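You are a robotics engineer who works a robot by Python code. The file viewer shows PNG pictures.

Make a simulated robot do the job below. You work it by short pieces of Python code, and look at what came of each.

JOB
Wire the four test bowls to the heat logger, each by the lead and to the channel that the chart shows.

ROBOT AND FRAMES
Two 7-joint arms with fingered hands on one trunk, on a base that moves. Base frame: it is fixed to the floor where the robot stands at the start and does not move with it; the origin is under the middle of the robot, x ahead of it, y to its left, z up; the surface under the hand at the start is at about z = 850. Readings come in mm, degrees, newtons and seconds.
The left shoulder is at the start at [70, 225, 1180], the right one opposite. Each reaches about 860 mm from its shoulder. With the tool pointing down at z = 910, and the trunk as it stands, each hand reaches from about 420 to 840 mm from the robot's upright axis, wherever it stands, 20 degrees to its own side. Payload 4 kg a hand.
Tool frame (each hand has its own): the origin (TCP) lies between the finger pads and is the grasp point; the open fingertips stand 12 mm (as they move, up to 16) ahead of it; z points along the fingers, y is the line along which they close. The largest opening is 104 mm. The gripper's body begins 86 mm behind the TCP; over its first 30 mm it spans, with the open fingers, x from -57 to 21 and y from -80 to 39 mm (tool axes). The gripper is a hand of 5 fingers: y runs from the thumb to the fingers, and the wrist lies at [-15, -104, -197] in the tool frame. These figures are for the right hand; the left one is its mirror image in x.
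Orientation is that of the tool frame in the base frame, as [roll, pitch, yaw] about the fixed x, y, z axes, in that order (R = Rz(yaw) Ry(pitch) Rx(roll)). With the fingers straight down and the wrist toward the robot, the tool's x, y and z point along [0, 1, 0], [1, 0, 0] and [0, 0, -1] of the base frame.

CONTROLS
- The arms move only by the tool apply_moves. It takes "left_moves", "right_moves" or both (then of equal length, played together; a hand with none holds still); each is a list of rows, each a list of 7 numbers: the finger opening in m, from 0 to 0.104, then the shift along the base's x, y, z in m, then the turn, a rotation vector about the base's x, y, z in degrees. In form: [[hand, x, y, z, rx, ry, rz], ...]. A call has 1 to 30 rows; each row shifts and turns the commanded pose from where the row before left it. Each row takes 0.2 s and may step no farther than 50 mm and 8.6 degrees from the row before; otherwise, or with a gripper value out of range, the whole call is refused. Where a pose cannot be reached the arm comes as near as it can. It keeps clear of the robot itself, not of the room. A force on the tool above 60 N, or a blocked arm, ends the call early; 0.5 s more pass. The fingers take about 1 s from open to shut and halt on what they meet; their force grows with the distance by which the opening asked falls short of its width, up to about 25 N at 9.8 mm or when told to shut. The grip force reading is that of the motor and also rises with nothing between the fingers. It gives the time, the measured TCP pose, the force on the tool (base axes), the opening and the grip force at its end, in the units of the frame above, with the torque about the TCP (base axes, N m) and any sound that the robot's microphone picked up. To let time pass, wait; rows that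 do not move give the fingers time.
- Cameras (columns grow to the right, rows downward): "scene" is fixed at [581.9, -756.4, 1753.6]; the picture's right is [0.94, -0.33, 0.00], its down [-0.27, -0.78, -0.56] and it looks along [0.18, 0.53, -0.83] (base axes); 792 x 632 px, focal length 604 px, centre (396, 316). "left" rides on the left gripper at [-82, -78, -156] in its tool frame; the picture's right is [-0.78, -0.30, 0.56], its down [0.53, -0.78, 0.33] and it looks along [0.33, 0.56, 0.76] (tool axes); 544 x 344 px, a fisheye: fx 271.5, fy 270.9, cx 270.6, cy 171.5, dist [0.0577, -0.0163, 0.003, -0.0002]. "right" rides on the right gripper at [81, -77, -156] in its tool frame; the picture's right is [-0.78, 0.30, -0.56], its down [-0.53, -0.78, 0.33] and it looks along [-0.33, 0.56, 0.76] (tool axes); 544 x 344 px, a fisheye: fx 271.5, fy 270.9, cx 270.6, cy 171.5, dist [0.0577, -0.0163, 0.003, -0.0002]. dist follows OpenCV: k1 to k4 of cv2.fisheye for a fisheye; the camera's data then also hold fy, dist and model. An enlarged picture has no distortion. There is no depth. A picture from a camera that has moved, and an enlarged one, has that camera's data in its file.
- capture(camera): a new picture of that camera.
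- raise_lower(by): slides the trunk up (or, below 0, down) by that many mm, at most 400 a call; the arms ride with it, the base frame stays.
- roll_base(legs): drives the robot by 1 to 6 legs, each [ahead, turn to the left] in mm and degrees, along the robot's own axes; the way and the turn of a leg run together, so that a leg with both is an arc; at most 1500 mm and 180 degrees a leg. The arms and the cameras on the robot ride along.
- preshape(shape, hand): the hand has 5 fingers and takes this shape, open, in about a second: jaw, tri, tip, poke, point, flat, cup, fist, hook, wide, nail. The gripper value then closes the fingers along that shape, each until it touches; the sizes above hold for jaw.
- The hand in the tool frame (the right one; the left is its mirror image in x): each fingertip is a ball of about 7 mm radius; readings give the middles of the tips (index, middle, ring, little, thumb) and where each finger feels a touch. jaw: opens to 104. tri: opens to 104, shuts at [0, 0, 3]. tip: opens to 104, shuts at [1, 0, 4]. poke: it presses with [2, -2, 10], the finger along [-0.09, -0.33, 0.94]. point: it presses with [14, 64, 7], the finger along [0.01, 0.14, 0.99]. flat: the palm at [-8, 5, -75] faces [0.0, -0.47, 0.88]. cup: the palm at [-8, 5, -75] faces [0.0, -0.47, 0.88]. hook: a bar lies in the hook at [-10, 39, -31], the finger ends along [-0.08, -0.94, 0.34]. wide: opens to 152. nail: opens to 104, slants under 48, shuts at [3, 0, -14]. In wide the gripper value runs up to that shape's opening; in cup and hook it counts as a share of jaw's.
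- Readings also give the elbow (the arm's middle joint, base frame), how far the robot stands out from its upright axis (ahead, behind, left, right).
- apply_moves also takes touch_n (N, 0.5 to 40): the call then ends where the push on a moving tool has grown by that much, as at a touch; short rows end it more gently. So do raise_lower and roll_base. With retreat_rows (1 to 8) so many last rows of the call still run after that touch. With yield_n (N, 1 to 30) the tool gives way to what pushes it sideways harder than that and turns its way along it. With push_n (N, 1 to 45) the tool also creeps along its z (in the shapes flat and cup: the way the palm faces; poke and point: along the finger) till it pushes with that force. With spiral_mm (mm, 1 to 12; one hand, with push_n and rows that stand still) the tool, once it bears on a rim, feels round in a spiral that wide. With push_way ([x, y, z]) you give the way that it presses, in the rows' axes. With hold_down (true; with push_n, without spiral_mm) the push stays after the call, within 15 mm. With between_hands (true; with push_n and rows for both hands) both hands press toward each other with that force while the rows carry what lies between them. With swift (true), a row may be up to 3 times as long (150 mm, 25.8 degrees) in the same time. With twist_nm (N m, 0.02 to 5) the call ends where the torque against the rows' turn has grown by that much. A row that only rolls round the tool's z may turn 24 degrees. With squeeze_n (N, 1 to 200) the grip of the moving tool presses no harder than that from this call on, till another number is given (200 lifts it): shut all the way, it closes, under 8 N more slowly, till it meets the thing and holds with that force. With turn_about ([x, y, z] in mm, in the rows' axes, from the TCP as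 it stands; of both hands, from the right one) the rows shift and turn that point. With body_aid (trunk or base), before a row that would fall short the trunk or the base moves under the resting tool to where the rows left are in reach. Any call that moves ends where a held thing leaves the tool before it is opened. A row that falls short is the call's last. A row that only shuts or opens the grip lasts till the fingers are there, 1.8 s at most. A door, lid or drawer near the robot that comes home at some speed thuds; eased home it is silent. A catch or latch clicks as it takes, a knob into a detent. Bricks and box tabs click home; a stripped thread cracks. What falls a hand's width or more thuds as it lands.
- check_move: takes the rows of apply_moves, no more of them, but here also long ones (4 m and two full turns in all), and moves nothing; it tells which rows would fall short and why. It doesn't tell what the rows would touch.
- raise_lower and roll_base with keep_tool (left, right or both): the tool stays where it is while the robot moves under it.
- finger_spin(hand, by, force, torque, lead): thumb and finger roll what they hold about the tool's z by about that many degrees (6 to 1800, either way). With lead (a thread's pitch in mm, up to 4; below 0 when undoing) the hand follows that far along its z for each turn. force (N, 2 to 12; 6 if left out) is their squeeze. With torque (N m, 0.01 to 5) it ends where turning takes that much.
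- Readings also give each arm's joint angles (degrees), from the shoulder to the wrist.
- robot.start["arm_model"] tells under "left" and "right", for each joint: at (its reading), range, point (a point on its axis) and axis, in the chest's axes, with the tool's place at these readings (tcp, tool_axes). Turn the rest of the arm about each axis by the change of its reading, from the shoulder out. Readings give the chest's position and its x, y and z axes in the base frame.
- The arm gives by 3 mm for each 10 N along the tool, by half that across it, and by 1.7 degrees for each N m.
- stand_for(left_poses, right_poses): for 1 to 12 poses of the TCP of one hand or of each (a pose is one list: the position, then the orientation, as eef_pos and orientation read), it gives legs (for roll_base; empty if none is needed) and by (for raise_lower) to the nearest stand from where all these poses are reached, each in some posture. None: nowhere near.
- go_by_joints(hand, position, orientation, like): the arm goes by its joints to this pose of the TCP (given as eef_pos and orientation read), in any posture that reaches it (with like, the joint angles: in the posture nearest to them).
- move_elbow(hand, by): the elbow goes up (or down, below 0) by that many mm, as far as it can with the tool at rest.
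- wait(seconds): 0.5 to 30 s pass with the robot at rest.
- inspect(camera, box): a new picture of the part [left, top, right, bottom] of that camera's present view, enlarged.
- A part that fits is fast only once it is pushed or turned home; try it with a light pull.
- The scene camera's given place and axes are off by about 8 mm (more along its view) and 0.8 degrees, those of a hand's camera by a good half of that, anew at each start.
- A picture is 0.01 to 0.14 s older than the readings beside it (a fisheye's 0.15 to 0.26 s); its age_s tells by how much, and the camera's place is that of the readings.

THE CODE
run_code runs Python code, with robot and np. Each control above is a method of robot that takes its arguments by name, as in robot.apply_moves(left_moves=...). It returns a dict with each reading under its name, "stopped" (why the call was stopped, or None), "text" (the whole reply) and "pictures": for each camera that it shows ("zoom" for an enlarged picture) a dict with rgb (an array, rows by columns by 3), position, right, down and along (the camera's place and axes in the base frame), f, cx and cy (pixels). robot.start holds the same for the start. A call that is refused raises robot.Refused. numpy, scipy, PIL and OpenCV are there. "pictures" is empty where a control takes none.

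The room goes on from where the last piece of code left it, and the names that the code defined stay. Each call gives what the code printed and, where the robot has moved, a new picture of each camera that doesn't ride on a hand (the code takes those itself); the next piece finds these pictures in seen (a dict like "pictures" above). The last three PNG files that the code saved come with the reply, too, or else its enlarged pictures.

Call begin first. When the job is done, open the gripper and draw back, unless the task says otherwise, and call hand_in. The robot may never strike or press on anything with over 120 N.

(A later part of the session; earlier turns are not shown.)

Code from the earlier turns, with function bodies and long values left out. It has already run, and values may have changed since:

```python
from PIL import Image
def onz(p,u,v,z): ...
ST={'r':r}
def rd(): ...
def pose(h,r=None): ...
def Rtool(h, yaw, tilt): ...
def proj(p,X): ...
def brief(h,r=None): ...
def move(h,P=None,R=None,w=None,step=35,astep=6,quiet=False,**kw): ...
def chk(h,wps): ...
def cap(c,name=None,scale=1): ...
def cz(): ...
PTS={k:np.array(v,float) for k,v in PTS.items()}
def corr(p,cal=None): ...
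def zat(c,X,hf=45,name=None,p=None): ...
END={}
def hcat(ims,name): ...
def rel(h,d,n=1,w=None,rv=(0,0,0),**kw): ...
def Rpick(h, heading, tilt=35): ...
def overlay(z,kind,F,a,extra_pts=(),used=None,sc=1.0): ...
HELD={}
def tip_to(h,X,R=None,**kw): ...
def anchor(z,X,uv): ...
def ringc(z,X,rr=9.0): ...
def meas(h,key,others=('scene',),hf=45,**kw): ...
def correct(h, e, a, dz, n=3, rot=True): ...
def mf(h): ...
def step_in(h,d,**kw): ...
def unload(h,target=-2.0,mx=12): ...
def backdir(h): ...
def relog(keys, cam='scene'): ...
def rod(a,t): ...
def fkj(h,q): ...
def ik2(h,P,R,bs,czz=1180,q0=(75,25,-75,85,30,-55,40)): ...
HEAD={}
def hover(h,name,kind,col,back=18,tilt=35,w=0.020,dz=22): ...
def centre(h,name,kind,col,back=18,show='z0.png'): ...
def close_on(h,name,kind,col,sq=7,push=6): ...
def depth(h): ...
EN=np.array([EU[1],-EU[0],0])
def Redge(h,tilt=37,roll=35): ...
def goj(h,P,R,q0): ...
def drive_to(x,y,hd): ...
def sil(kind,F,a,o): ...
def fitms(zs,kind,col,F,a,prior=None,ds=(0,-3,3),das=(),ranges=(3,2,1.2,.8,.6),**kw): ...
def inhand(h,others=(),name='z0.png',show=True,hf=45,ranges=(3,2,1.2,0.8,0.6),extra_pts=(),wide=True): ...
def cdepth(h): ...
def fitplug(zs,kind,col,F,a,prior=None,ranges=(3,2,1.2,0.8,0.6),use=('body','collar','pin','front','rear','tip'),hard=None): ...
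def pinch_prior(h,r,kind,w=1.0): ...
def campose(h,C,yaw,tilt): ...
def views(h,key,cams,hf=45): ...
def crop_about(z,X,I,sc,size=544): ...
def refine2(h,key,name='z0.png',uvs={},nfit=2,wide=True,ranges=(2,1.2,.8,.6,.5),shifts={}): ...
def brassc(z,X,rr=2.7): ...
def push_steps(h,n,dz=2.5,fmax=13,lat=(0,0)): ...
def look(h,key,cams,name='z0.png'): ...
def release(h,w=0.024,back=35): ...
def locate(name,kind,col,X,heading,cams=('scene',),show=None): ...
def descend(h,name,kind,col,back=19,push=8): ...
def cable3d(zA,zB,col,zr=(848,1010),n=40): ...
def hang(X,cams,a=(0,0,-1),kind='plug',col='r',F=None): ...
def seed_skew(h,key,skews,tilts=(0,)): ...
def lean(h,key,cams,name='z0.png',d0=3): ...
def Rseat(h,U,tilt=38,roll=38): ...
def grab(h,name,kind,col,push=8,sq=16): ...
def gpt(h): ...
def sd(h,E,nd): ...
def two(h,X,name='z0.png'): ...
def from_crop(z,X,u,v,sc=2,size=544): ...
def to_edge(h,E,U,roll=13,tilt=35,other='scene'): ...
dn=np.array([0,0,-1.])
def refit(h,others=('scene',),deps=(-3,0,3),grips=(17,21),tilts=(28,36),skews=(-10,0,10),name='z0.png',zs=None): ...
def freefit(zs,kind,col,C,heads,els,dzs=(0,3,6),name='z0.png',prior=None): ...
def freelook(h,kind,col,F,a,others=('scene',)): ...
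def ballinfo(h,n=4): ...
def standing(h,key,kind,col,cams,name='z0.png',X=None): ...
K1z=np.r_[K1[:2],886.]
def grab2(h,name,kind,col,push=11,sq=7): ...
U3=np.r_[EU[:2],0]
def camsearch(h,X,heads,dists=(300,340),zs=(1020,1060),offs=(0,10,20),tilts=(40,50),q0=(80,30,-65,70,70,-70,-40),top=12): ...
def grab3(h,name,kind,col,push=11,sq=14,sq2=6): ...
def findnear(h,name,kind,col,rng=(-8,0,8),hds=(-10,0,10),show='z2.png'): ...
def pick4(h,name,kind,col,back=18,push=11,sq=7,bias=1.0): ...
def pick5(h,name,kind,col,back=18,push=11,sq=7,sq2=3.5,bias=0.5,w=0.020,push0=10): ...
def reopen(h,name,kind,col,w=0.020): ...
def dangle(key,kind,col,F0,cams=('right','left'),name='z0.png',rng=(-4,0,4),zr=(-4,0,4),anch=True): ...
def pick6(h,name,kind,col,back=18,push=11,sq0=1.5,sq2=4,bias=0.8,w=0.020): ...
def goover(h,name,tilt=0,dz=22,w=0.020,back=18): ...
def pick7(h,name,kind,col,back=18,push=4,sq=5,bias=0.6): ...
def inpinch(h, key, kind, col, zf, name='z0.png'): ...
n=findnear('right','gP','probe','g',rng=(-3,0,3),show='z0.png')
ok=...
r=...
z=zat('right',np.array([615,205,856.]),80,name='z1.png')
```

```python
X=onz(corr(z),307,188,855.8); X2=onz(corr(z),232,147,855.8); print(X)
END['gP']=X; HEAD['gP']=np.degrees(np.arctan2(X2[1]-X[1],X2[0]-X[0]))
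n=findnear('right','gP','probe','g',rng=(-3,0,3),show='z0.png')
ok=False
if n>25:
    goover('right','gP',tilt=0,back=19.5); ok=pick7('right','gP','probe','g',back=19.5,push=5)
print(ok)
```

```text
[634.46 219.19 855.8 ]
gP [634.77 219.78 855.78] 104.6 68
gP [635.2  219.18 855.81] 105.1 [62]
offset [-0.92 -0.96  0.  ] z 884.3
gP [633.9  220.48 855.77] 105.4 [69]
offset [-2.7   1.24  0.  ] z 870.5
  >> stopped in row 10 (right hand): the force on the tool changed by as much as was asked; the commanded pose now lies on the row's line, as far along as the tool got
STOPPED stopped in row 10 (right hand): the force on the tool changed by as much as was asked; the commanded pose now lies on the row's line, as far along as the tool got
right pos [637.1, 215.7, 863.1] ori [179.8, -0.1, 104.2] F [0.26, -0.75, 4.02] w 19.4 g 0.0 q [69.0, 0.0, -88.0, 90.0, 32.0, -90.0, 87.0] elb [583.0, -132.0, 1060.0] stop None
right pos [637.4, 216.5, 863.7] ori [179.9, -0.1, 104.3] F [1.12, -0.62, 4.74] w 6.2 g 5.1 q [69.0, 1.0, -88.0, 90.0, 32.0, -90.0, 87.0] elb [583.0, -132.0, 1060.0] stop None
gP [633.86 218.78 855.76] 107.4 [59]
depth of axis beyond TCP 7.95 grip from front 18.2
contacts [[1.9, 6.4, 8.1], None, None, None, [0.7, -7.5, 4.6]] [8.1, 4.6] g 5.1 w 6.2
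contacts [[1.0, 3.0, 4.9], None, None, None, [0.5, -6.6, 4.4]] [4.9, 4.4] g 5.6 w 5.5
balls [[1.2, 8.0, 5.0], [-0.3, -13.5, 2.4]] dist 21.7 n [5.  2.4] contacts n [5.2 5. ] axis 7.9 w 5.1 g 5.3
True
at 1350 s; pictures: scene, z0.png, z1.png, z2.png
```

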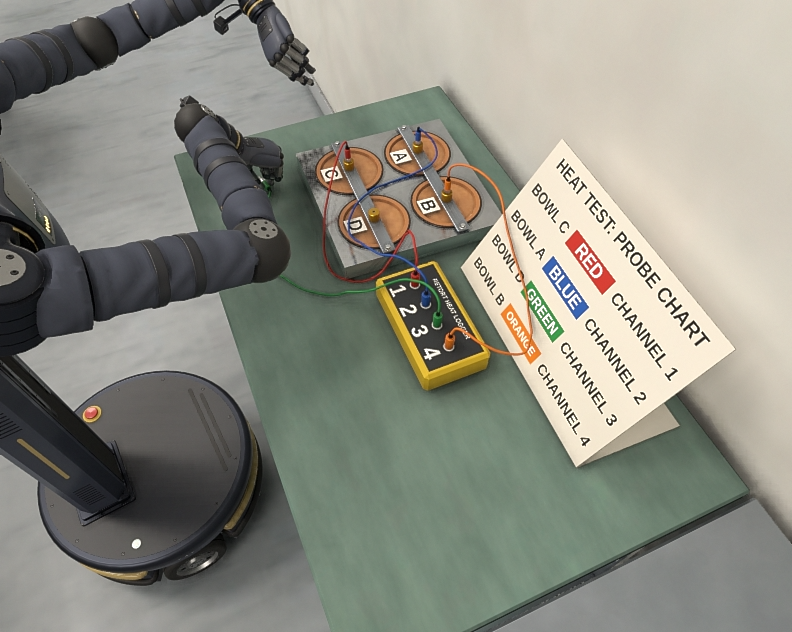

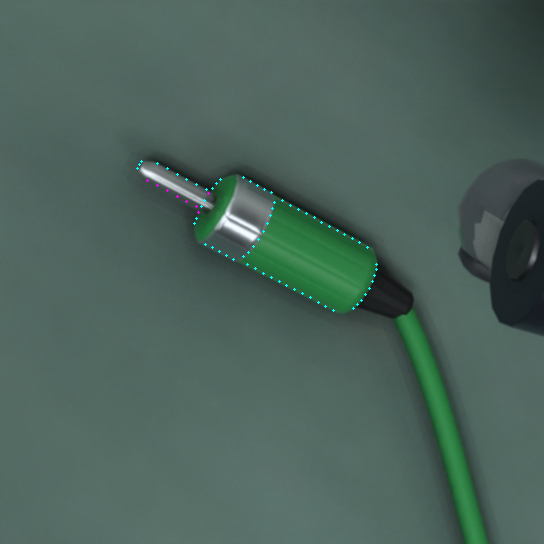

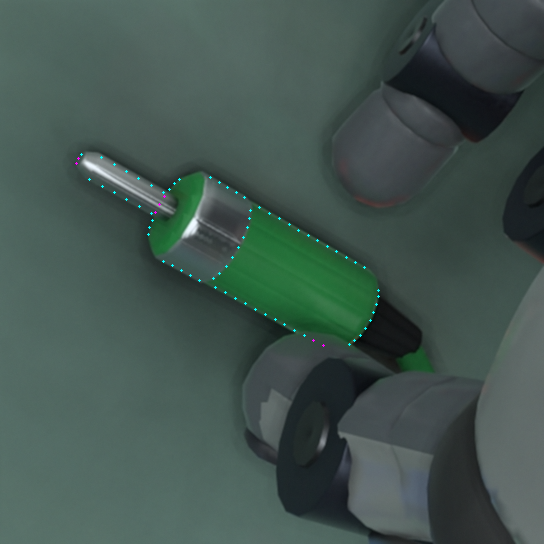

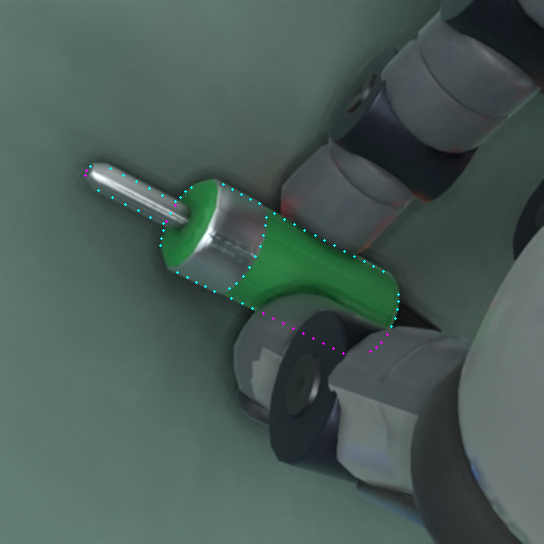

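```python
H=HELD['right']; H['F']=H['F']+np.array([0,0.8,-0.8])
r=rel('right',(40,3,36),n=6,squeeze_n=4); cdepth('right')
if ST['r'].get('right_touch') and not r['stopped']:
    Eb=K1z+U3*294+np.r_[EN[:2],0]*2.4
    Rs=Rseat('right',U3,0,13); N=np.array([U3[1],-U3[0],0])
    r=move('right',Eb+[0,0,5.8+7]-Rs@gpt('right'),Rs,step=10,astep=4,quiet=True); cdepth('right'); rd()
    F,a=inhand('right',['left']); p,R=pose('right'); G=p+R@gpt('right'); print('in',(G-Eb)@N,'above',G[2]-5.8-886,p)
```

```text
contacts [[0.7, 2.7, 5.1], None, None, None, [0.8, -8.4, 5.6]] [5.1, 5.6] g 4.2 w 5.6
contacts [[0.9, 3.2, 4.9], None, None, None, [0.1, -8.5, 5.1]] [4.9, 5.1] g 4.1 w 6.3
in hand F [18.76 -3.02  6.67] a [1.   0.02 0.  ] tilt 0.1 | world tip [712.99 266.31 900.11] a [-0.03  1.    0.01] [50, 45]
depth of axis beyond TCP 6.63 grip from front 18.7
in -2.0222730618871707 above 8.065018935140415 [715.6 233.8 907.1]
at 1353 s; pictures: scene, z0.png
```

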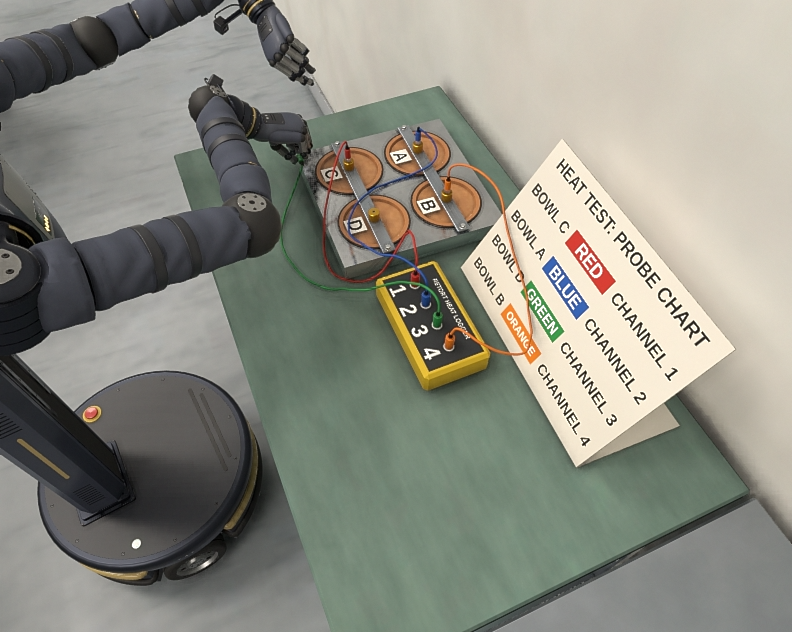

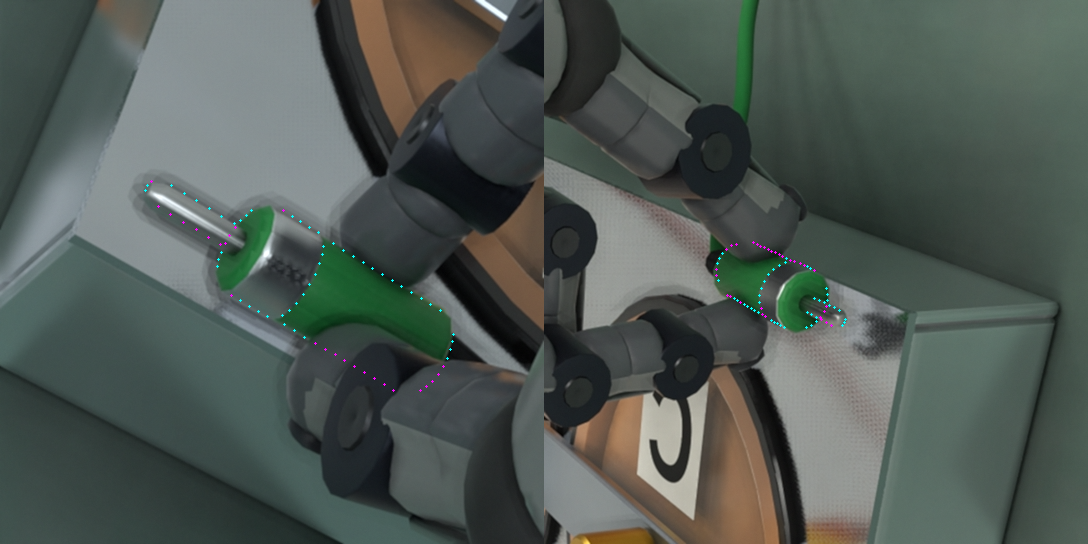

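```python
rel('right',N*1.3+[0,0,-5.5],n=2,squeeze_n=1.5)
rel('right',(0,0,-6),n=6,touch_n=1.0); sd('right',Eb,dn)
for i in range(9):
    step_in('right',(0,0,-1.0)); sd('right',Eb,dn)
    if mf('right')[2]>6.5 or pose('right')[0][2]-886<9.8: break
ballinfo('right',3)
F,a=inhand('right',['left'])
```

```text
>> stopped in row 4 (right hand): the force on the tool changed by as much as was asked; the commanded pose now lies on the row's line, as far along as the tool got
STOPPED stopped in row 4 (right hand): the force on the tool changed by as much as was asked; the commanded pose now lies on the row's line, as far along as the tool got
TCP along push -13.5 F along 0.9 | contacts [[1.9, 3.1, 5.7], None, None, None, [0.5, -7.8, 4.9]] [5.7, 4.9] g 1.7 w 5.4
z [716.6 232.  899.6] F [-1.    0.58  2.  ] w 5.4 g 1.5
TCP along push -13.6 F along 2.0 | contacts [[1.0, 3.1, 6.8], None, None, None, [0.0, -8.4, 5.3]] [6.8, 5.3] g 1.5 w 5.4
z [716.7 231.9 899.5] F [-0.77  1.25  1.97] w 5.4 g 1.3
TCP along push -13.5 F along 2.0 | contacts [[0.3, 3.5, 6.4], None, None, None, [-0.5, -8.7, 5.4]] [6.4, 5.4] g 1.3 w 5.4
z [717.5 233.  897.3] F [-1.45  0.49  3.46] w 5.4 g 1.5
TCP along push -11.3 F along 3.5 | contacts [[1.6, 3.1, 5.2], None, None, None, [-0.4, -8.2, 5.3]] [5.2, 5.3] g 1.5 w 5.4
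z [717.3 233.1 897.2] F [-0.85  0.02  3.94] w 5.4 g 1.5
TCP along push -11.2 F along 3.9 | contacts [[0.7, 3.2, 5.7], None, None, None, [-0.2, -7.9, 4.9]] [5.7, 4.9] g 1.5 w 5.4
z [715.8 231.7 897.3] F [-0.54  0.24  5.26] w 5.4 g 1.6
TCP along push -11.3 F along 5.3 | contacts [[0.4, 3.6, 6.6], None, None, None, [0.3, -8.1, 5.3]] [6.6, 5.3] g 1.6 w 5.4
z [716.5 233.3 896. ] F [-0.84  0.41  4.56] w 5.4 g 1.5
TCP along push -10.0 F along 4.6 | contacts [[1.3, 4.2, 5.0], None, None, None, [0.1, -7.4, 4.6]] [5.0, 4.6] g 1.5 w 5.4
z [717.1 233.2 895.3] F [-1.29 -0.14  5.29] w 5.4 g 1.4
TCP along push -9.3 F along 5.3 | contacts [[2.4, 6.9, 9.2], None, None, None, [-0.1, -8.2, 3.1]] [9.2, 3.1] g 1.4 w 5.4
balls [[0.1, 8.8, 3.1], [-0.5, -14.0, 2.3]] dist 22.8 n [3.1 2.3] contacts n [9.  2.5] axis 6.6 w 5.4 g 1.8
in hand F [16.39 -2.46  3.98] a [ 1.   -0.03 -0.01] tilt -0.3 | world tip [713.93 263.29 890.97] a [-0.07  1.    0.  ] [45, 50]
depth of axis beyond TCP 4.07 grip from front 16.4
at 1364 s; pictures: scene, z0.png
```

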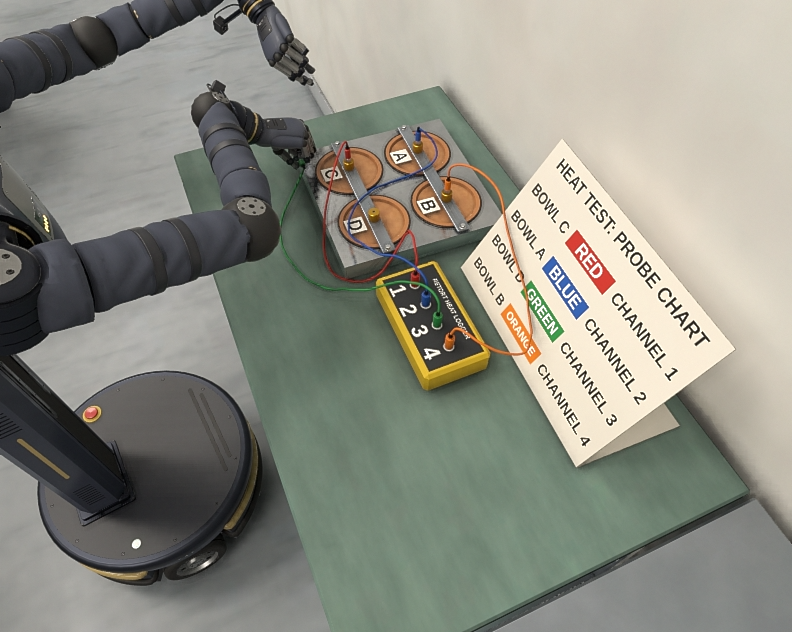

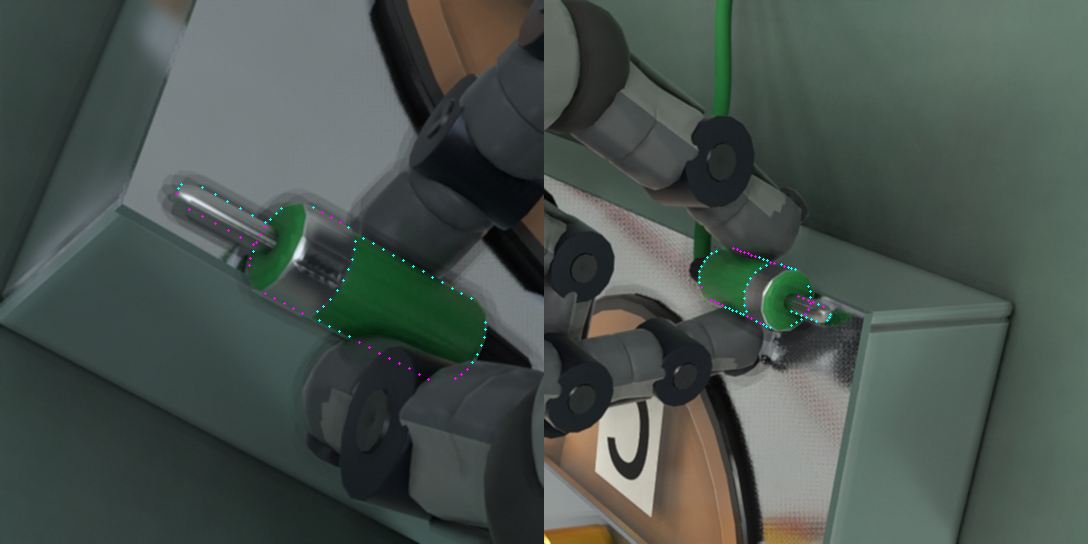

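```python
step_in('right',(0,0,2.3))
p,R=pose('right'); piv=R@np.array([0.8,-1.5,3.3]); rv=R[:,1]*37
rel('right',(0,0,0.5),n=12,rv=rv,turn_about=[float(x) for x in piv]); rel('right',(0,0,0),n=3); brief('right'); sd('right',Eb,dn)
H=HELD['right']; a0=np.array([np.cos(np.radians(33)),-0.04,np.sin(np.radians(33))]); H['a']=a0; H['F']=np.array([0.8,-2,3.0])+a0*17
ballinfo('right',3); rd()
F,a=inhand('right',['left'])
```

```text
z [717.  233.2 895.4] F [-0.36  0.23  3.08] w 5.4 g 1.9
right pos [716.8, 230.0, 894.7] ori [163.8, -35.9, 102.2] F [0.0, -1.3, 2.9] w 5.1 g 2.2 q [61.0, 15.0, -84.0, 96.0, 6.0, -61.0, 114.0] elb [579.0, -215.0, 1025.0] stop None
TCP along push -8.7 F along 2.9 | contacts [[-1.9, 6.6, 7.7], None, None, None, [-0.5, -7.8, 2.8]] [7.7, 2.8] g 2.2 w 5.1
balls [[0.4, 8.8, 4.8], [-0.5, -14.0, 2.3]] dist 23.0 n [3.8 2.2] contacts n [8.1 2.5] axis 2.1 w 5.1 g 1.4
in hand F [17.19 -4.06 12.62] a [ 0.88 -0.14  0.45] tilt 26.8 | world tip [708.8  264.45 895.97] a [-0.22  0.96  0.14] [65, 28]
depth of axis beyond TCP 3.53 grip from front 19.9
at 1370 s; pictures: scene, z0.png
```

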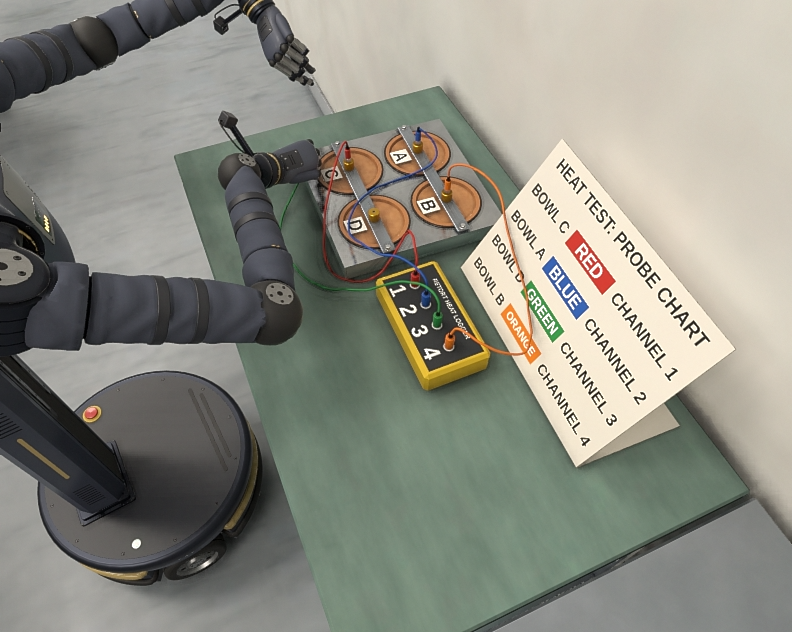

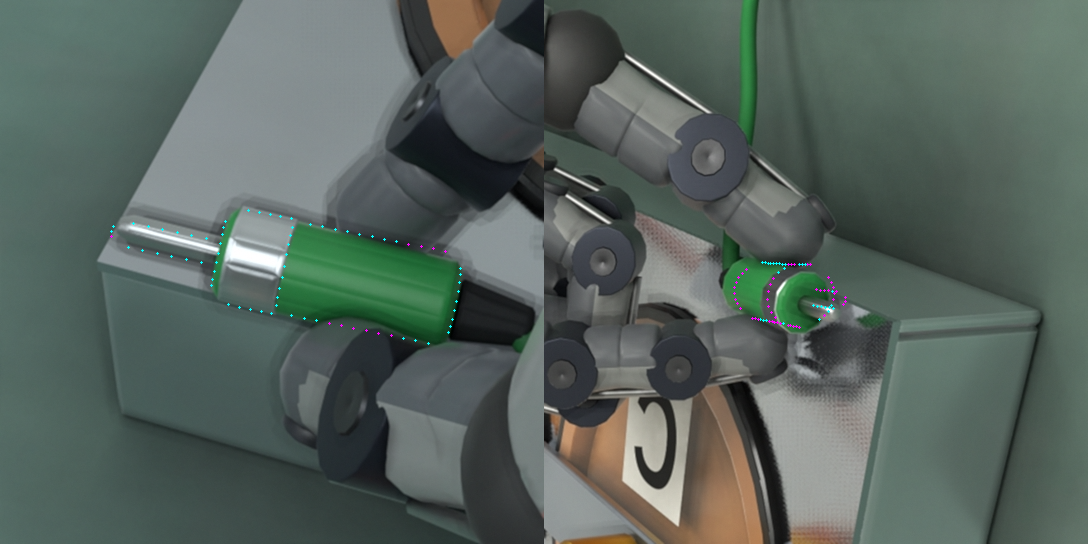

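```python
rel('right',(0,0,0),n=2,squeeze_n=8); rel('right',(0,0,7),n=2); ballinfo('right',2)
wp=[(np.array([690,215,955]),pose('right')[1]),(np.array([680,130,1000]),Rtool('right',30,0)),(np.array([715,45,1010]),Rtool('right',70,42)),(PTS['D']+[-15,0,85],Rtool('right',85,61))]
t=chk('right',wp+[(PTS['D']+[-2,0,15],Rtool('right',85,61))]); good='every row' in t
if good:
  for P_,R_ in wp:
    r=move('right',P_,R_,step=20,astep=5,quiet=True,squeeze_n=9); cdepth('right')
    if r['stopped'] or not r.get('right_touch'): good=False; break
if good:
    rel('left',(10,-55,12),n=3)
    rd(); F,a=inhand('right',['left'],name='z1.png')
```

```text
balls [[2.6, 8.7, 5.4], [0.5, -12.2, 3.4]] dist 21.1 n [3.7 2.8] contacts n [2.8 2.2] axis 3.5 w 4.8 g 8.3
CHECK every row is in reach
right fingertips at the last pose, as now bent (base frame): [[816.0, 41.0, 924.0], [764.0, 34.0, 964.0], [767.0, 31.0, 981.0], [768.0, 30.0, 994.0], [813.0, 19.0, 926.0]]
right pos [691.4, 218.0, 956.8] ori [163.8, -35.8, 102.3] F [0.5, 0.1, -0.4] w 3.9 g 8.9 q [65.0, 17.0, -81.0, 106.0, 12.0, -70.0, 111.0] elb [587.0, -227.0, 1044.0] stop None
   err 3.8 0.0
contacts [[1.1, 5.0, 3.8], None, None, None, [1.3, -7.1, 3.7]] [2.9, 2.7] g 8.9 w 3.9
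right pos [680.9, 126.6, 998.7] ori [-180.0, -0.1, 120.2] F [-0.4, -0.2, 0.0] w 3.6 g 3.6 q [87.0, 22.0, -83.0, 106.0, 55.0, -81.0, 67.0] elb [614.0, -247.0, 1163.0] stop None
   err 3.7 0.2
contacts [[1.7, 5.7, 4.6], None, None, None, [1.6, -7.3, 3.1]] [3.3, 2.0] g 3.6 w 3.6
contacts [[1.9, 3.5, 3.7], None, None, None, [1.2, -8.2, 2.5]] [2.4, 1.7] g 4.4 w 3.4
right pos [797.1, 31.4, 993.7] ori [180.0, 61.1, 174.8] F [-0.8, -0.1, -0.1] w 1.4 g 7.8 q [91.0, 41.0, -105.0, 115.0, 13.0, -50.0, 17.0] elb [586.0, -357.0, 1180.0] stop None
   err 3.9 0.2
contacts [[1.0, 3.1, 4.1], None, None, None, [-0.5, -8.5, 3.2]] [3.2, 3.1] g 7.8 w 1.4
in hand F [16.96 -6.56 10.04] a [ 0.9  -0.15  0.41] tilt 24.8 | world tip [795.43  23.13 960.59] a [-0.09 -0.14 -0.99] [51, 27]
depth of axis beyond TCP 2.02 grip from front 19.0
at 1382 s; pictures: scene, z1.png
```

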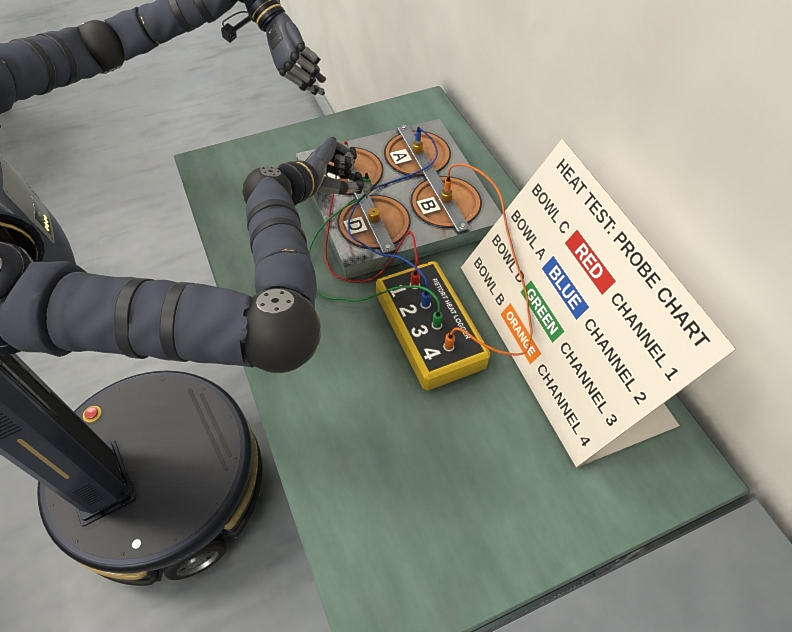

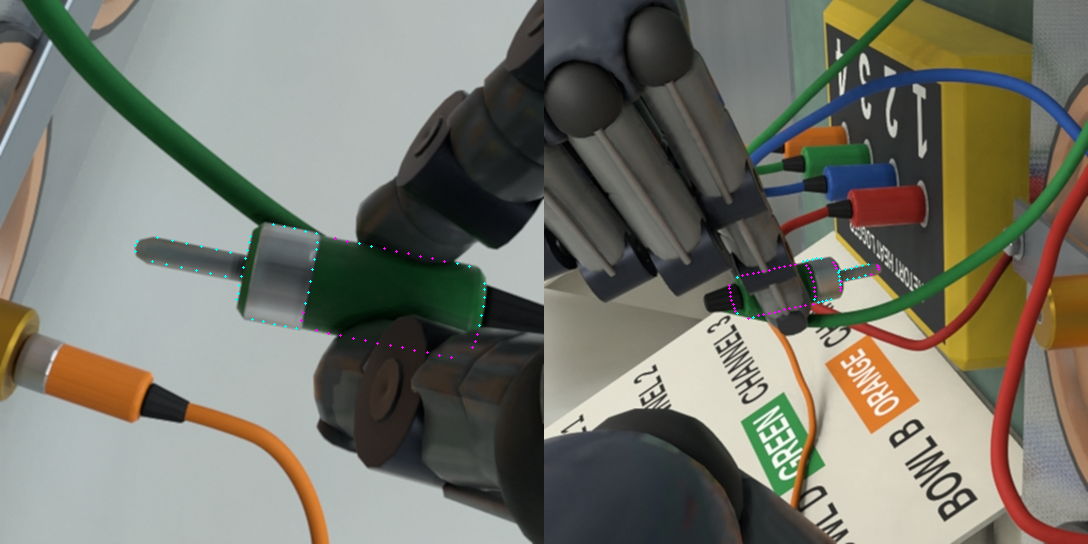

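```python
tip_to('right',PTS['D']+[0,0,32],step=12,quiet=True)
tip_to('right',PTS['D']+[0,0,10],step=7,touch_n=2); rd(); cdepth('right')
views('right','D',['right','left']); seed_skew('right','D',(-14,-8,-2),(-4,0,4)); e,a=refine2('right','D')
zat('scene',PTS['D']+[0,0,20],52,name='z1.png')
```

```text
right pos [808.5, 35.3, 957.7] ori [160.3, 64.0, 157.7] F [0.9, -0.1, 0.6] w 0.0 g 8.5 q [77.0, 42.0, -101.0, 111.0, -11.0, -45.0, 29.0] elb [573.0, -362.0, 1118.0] stop None
   err 1.6 0.3
contacts [[1.6, 2.1, 4.4], None, None, None, [-2.0, -10.3, 5.3]] [3.3, 5.7] g 8.9 w 0.0
seed 41 [13.29 -0.13 17.76] [ 0.68 -0.02  0.73]
anchor right [162.3 227.7] 14.4 [ 0.4  -1.15  0.24]
anchor left [314.6 279.4] 29.5 [ 0.42  1.22 -2.9 ]
tip-hole [13.43  5.85 13.57] a [ 0.39  0.09 -0.92] [23, 17]
depth of axis beyond TCP 2.31 grip from front 19.7
at 1384 s; pictures: scene, z0.png, z1.png
```

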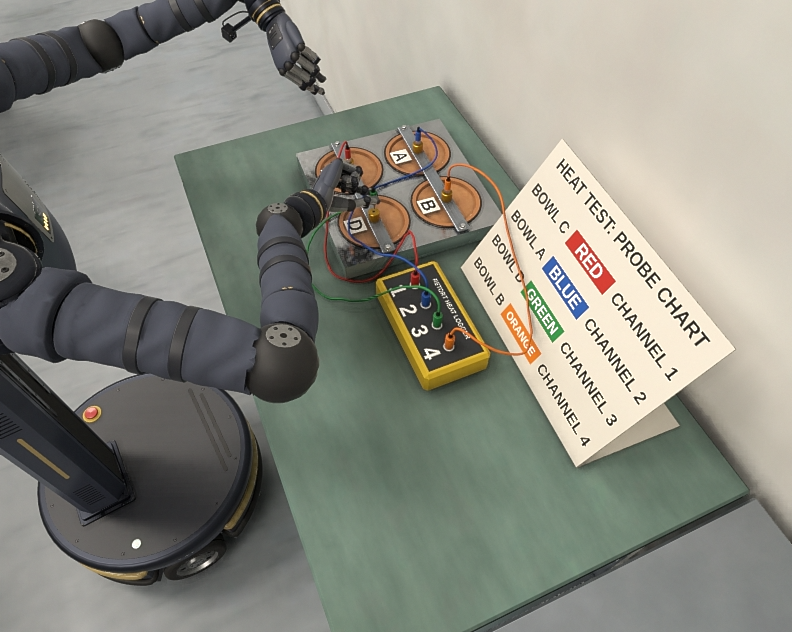

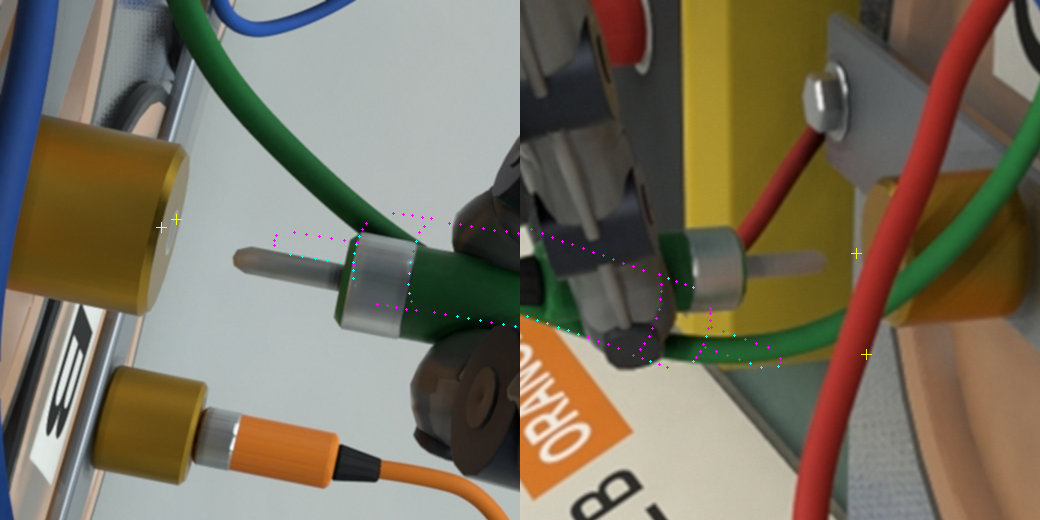

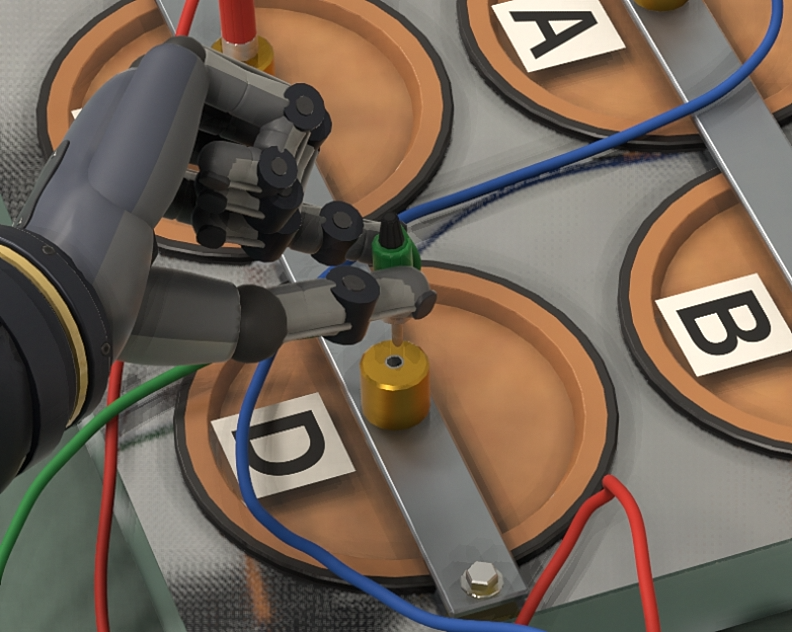

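```python
def offs(X,zs,duvs):
    A=[];b=[]
    for z,duv in zip(zs,duvs):
        c=corr(z); u0=proj(c,X)[0]; J=np.array([proj(c,X+np.eye(3)[i])[0]-u0 for i in range(3)]).T; A.append(J); b.append(duv)
    A=np.vstack(A); b=np.hstack(b); d,res,_,_=np.linalg.lstsq(A,b,rcond=None); print('offset',d,'resid px',(A@d-b).round(1)); return d
zR=zat('right',PTS['D']+[0,0,12],45); zS=zat('scene',PTS['D']+[0,0,20],52)
e=offs(PTS['D'],[zR,zS],[(62,30),(3,-16)])
def fine(key,cams=('right','scene'),name='z0.png',up=3,half=90,dz=4):
    X=PTS[key]; zs=[]; ims=[]
    for c in cams:
        z=zat(c,X+[0,0,dz],52 if c=='scene' else 45); u=proj(corr(z),X+[0,0,dz])[0].round().astype(int)
        I=Image.fromarray(z['rgb']).crop((u[0]-half,u[1]-half,u[0]+half,u[1]+half)).resize((2*half*up,2*half*up),Image.BICUBIC); zs.append(z); ims.append(np.array(I))
    Image.fromarray(np.hstack(ims)).save(name); return zs
zs=fine('D')
```

```text
offset [ 0.69 -1.91  8.4 ] resid px [ 0.3 -0.2  0.3  0.7]
at 1384 s; pictures: z0.png
```

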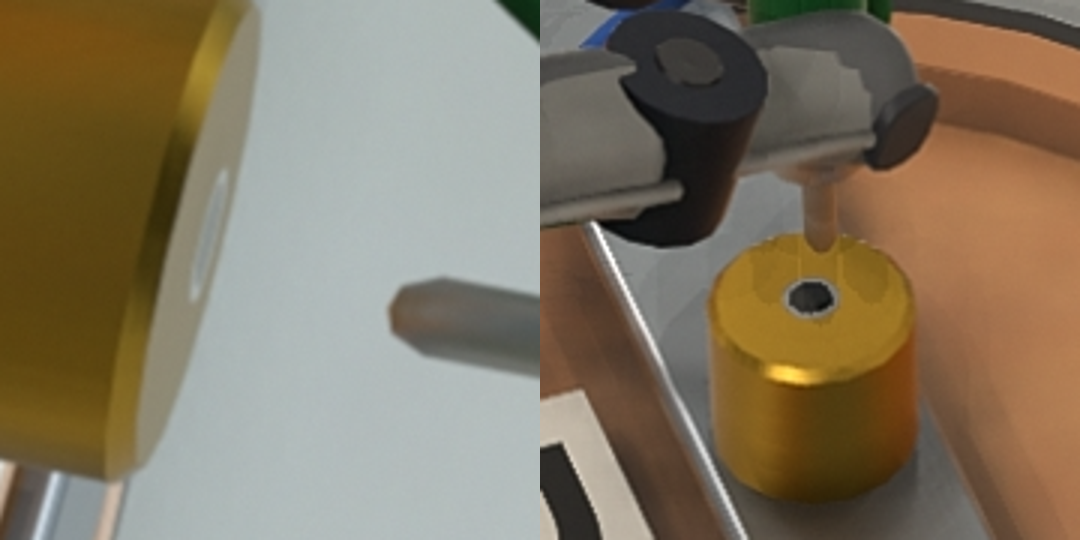

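```python
e=offs(PTS['D'],zs,[((390-209)/3,(313-235)/3),((823-811)/3,(250-298)/3)])
rel('right',(-e[0],-e[1],-(e[2]-2.2)),n=3); rel('right',(0,0,0),n=2); rd(); cdepth('right'); print(mf('right'))
zs=fine('D')
```

```text
offset [ 1.07 -1.38  8.1 ] resid px [-0.  0. -0. -0.]
contacts [[0.8, 2.5, 4.4], None, None, None, [-1.7, -10.2, 4.9]] [2.4, 4.6] g 9.0 w 0.0
[ 0.47 -0.03  0.45]
at 1386 s; pictures: scene, z0.png
```

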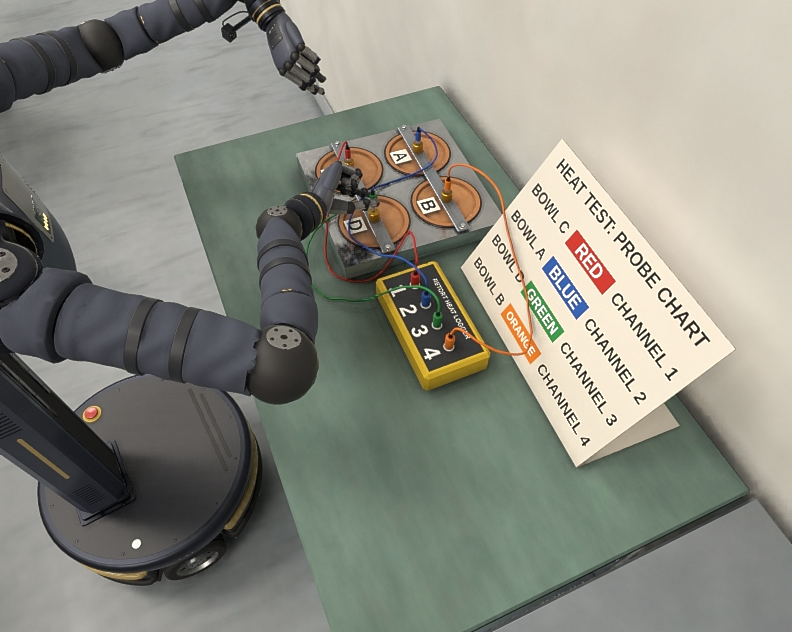

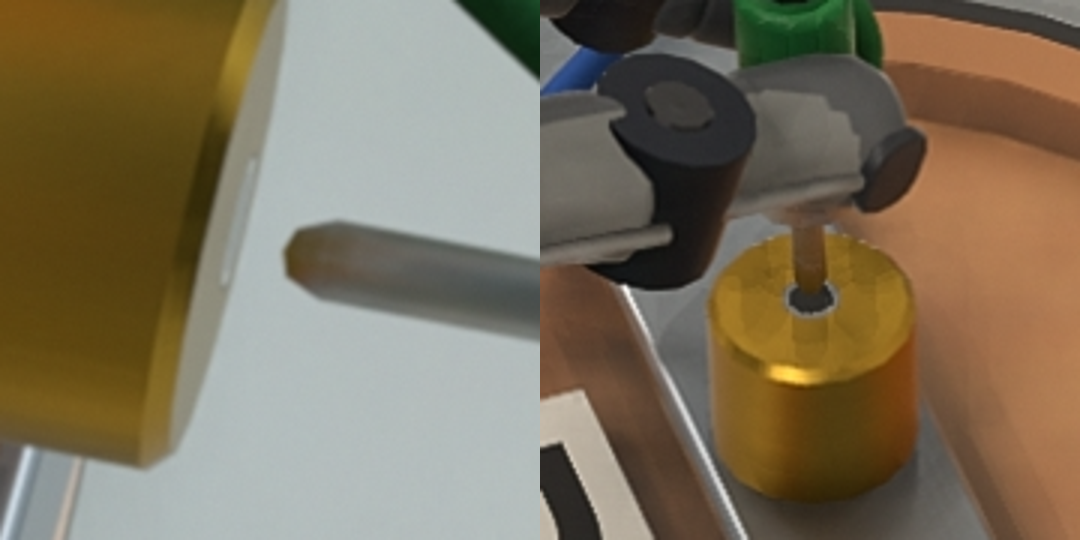

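```python
e=offs(PTS['D'],zs,[((285-239)/3,(258-221)/3),((813-811)/3,(291-298)/3)])
rel('right',(-e[0],-e[1],-0.5),n=1)
p0=pose('right')[0].copy()
r=rel('right',(0,0,-9),n=9,touch_n=3.5)
print(pose('right')[0]-p0, mf('right')); cdepth('right')
X=PTS['D']+[0,0,16]; hcat([zat('right',X,45),crop_about(zat('scene',X,52),X,overlay(zat('scene',X,52),None,None,None,sc=2),2,544)],'z0.png')
```

```text
offset [-0.11 -1.21  2.29] resid px [-0.   0.  -0.  -0.1]
  >> stopped in row 9 (right hand): the force on the tool changed by as much as was asked; the commanded pose now lies on the row's line, as far along as the tool got
STOPPED stopped in row 9 (right hand): the force on the tool changed by as much as was asked; the commanded pose now lies on the row's line, as far along as the tool got
[ 0.5  0.6 -7.5] [ 0.7 -0.7  1.9]
contacts [[1.2, 2.2, 4.3], None, None, None, [-1.6, -9.7, 4.8]] [2.0, 4.4] g 9.1 w 0.0
at 1389 s; pictures: scene, z0.png
```

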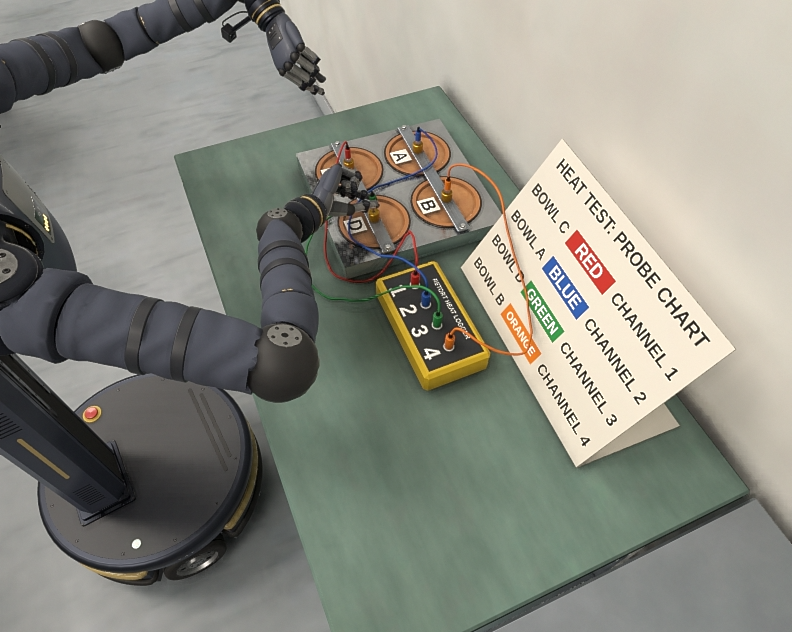

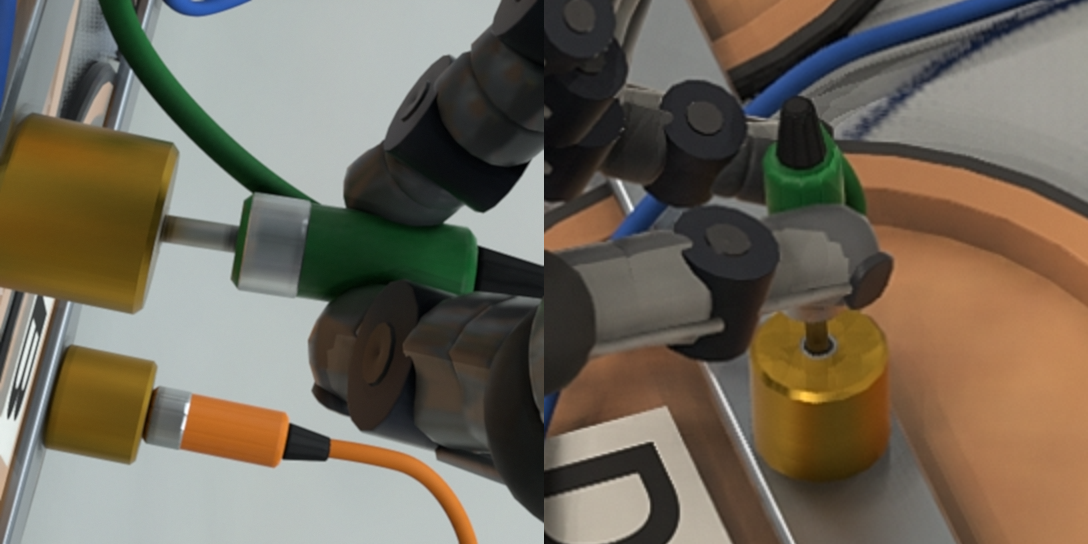

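```python
r=step_in('right',(0.6,0,-1.8),squeeze_n=10); cdepth('right')
for i in range(5):
    if r['stopped'] or not r.get('right_touch') or 'snap' in r['text'] or mf('right')[2]>5.5: break
    r=step_in('right',(0,0,-1.8),squeeze_n=12); cdepth('right')
def lookD(name='z0.png',up=16):
    X=PTS['D']+[0,0,up]; zS=zat('scene',X,52); hcat([zat('right',X,45),crop_about(zS,X,overlay(zS,None,None,None,sc=2),2,544)],name)
rd(); lookD()
```

```text
z [809.2  37.8 941.8] F [0.32 1.42 2.27] w 0.0 g 10.2
contacts [[7.8, 3.9, 5.2], None, None, None, [-0.8, -4.8, 2.9]] [-2.2, 2.6] g 10.2 w 0.0
z [808.3  37.2 939.9] F [0.06 0.69 0.61] w 0.0 g 12.1
contacts [[0.8, 3.8, 4.1], None, None, None, [-4.5, -7.2, 3.3]] [2.2, 5.5] g 12.1 w 0.0
z [807.8  37.7 940.1] F [-0.21  1.07  1.99] w 0.0 g 11.7
contacts [[2.0, 4.2, 4.4], None, None, None, [-5.0, -7.0, 3.5]] [1.5, 6.0] g 11.7 w 0.0
z [808.4  37.5 938.7] F [0.08 1.54 4.36] w 0.0 g 12.0
contacts [[0.9, 4.5, 3.9], None, None, None, [-5.3, -5.9, 3.1]] [2.0, 6.0] g 12.0 w 0.0
z [807.9  37.1 937.5] F [0.19 1.19 5.83] w 0.0 g 11.6
contacts [[1.0, 4.0, 4.1], None, None, None, [-5.1, -6.0, 2.2]] [2.0, 5.2] g 11.6 w 0.0
at 1396 s; pictures: scene, z0.png
```

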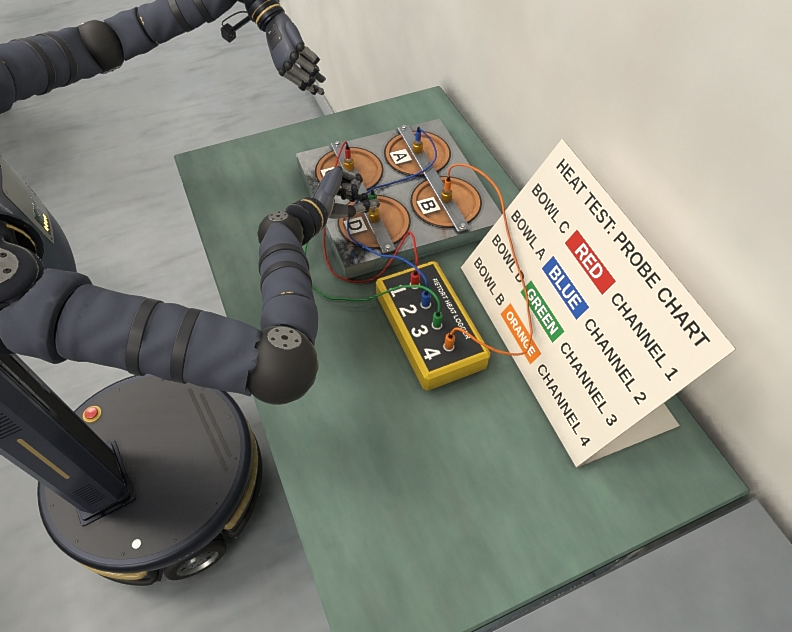

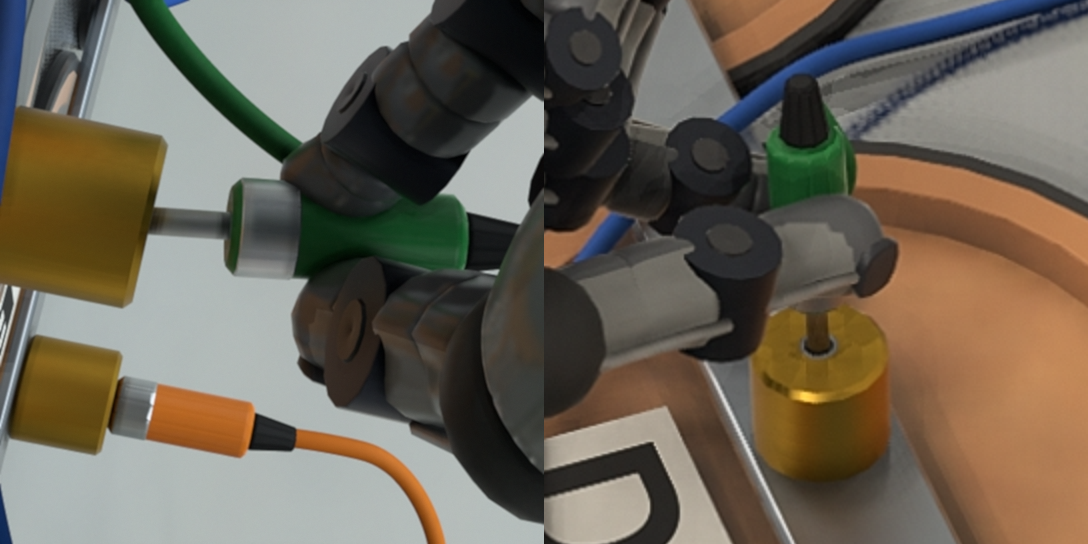

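```python
r=step_in('right',(0.3,-1.6,0.3),squeeze_n=5); cdepth('right'); rd(); lookD('z1.png')
r=step_in('right',(0,-0.6,-0.8),squeeze_n=4); cdepth('right'); rd(); lookD()
```

```text
z [808.   35.5 935.9] F [-0.02  1.49  3.75] w 0.0 g 5.3
contacts [[2.1, 1.9, 3.9], None, None, None, [-3.8, -8.2, 3.0]] [1.1, 4.8] g 5.3 w 0.0
z [808.2  35.3 935.5] F [-0.1   1.79  4.16] w 0.0 g 4.3
contacts [[2.2, 1.4, 4.0], None, None, None, [-4.4, -8.4, 2.9]] [1.1, 5.2] g 4.3 w 0.0
at 1399 s; pictures: scene, z1.png, z0.png
```

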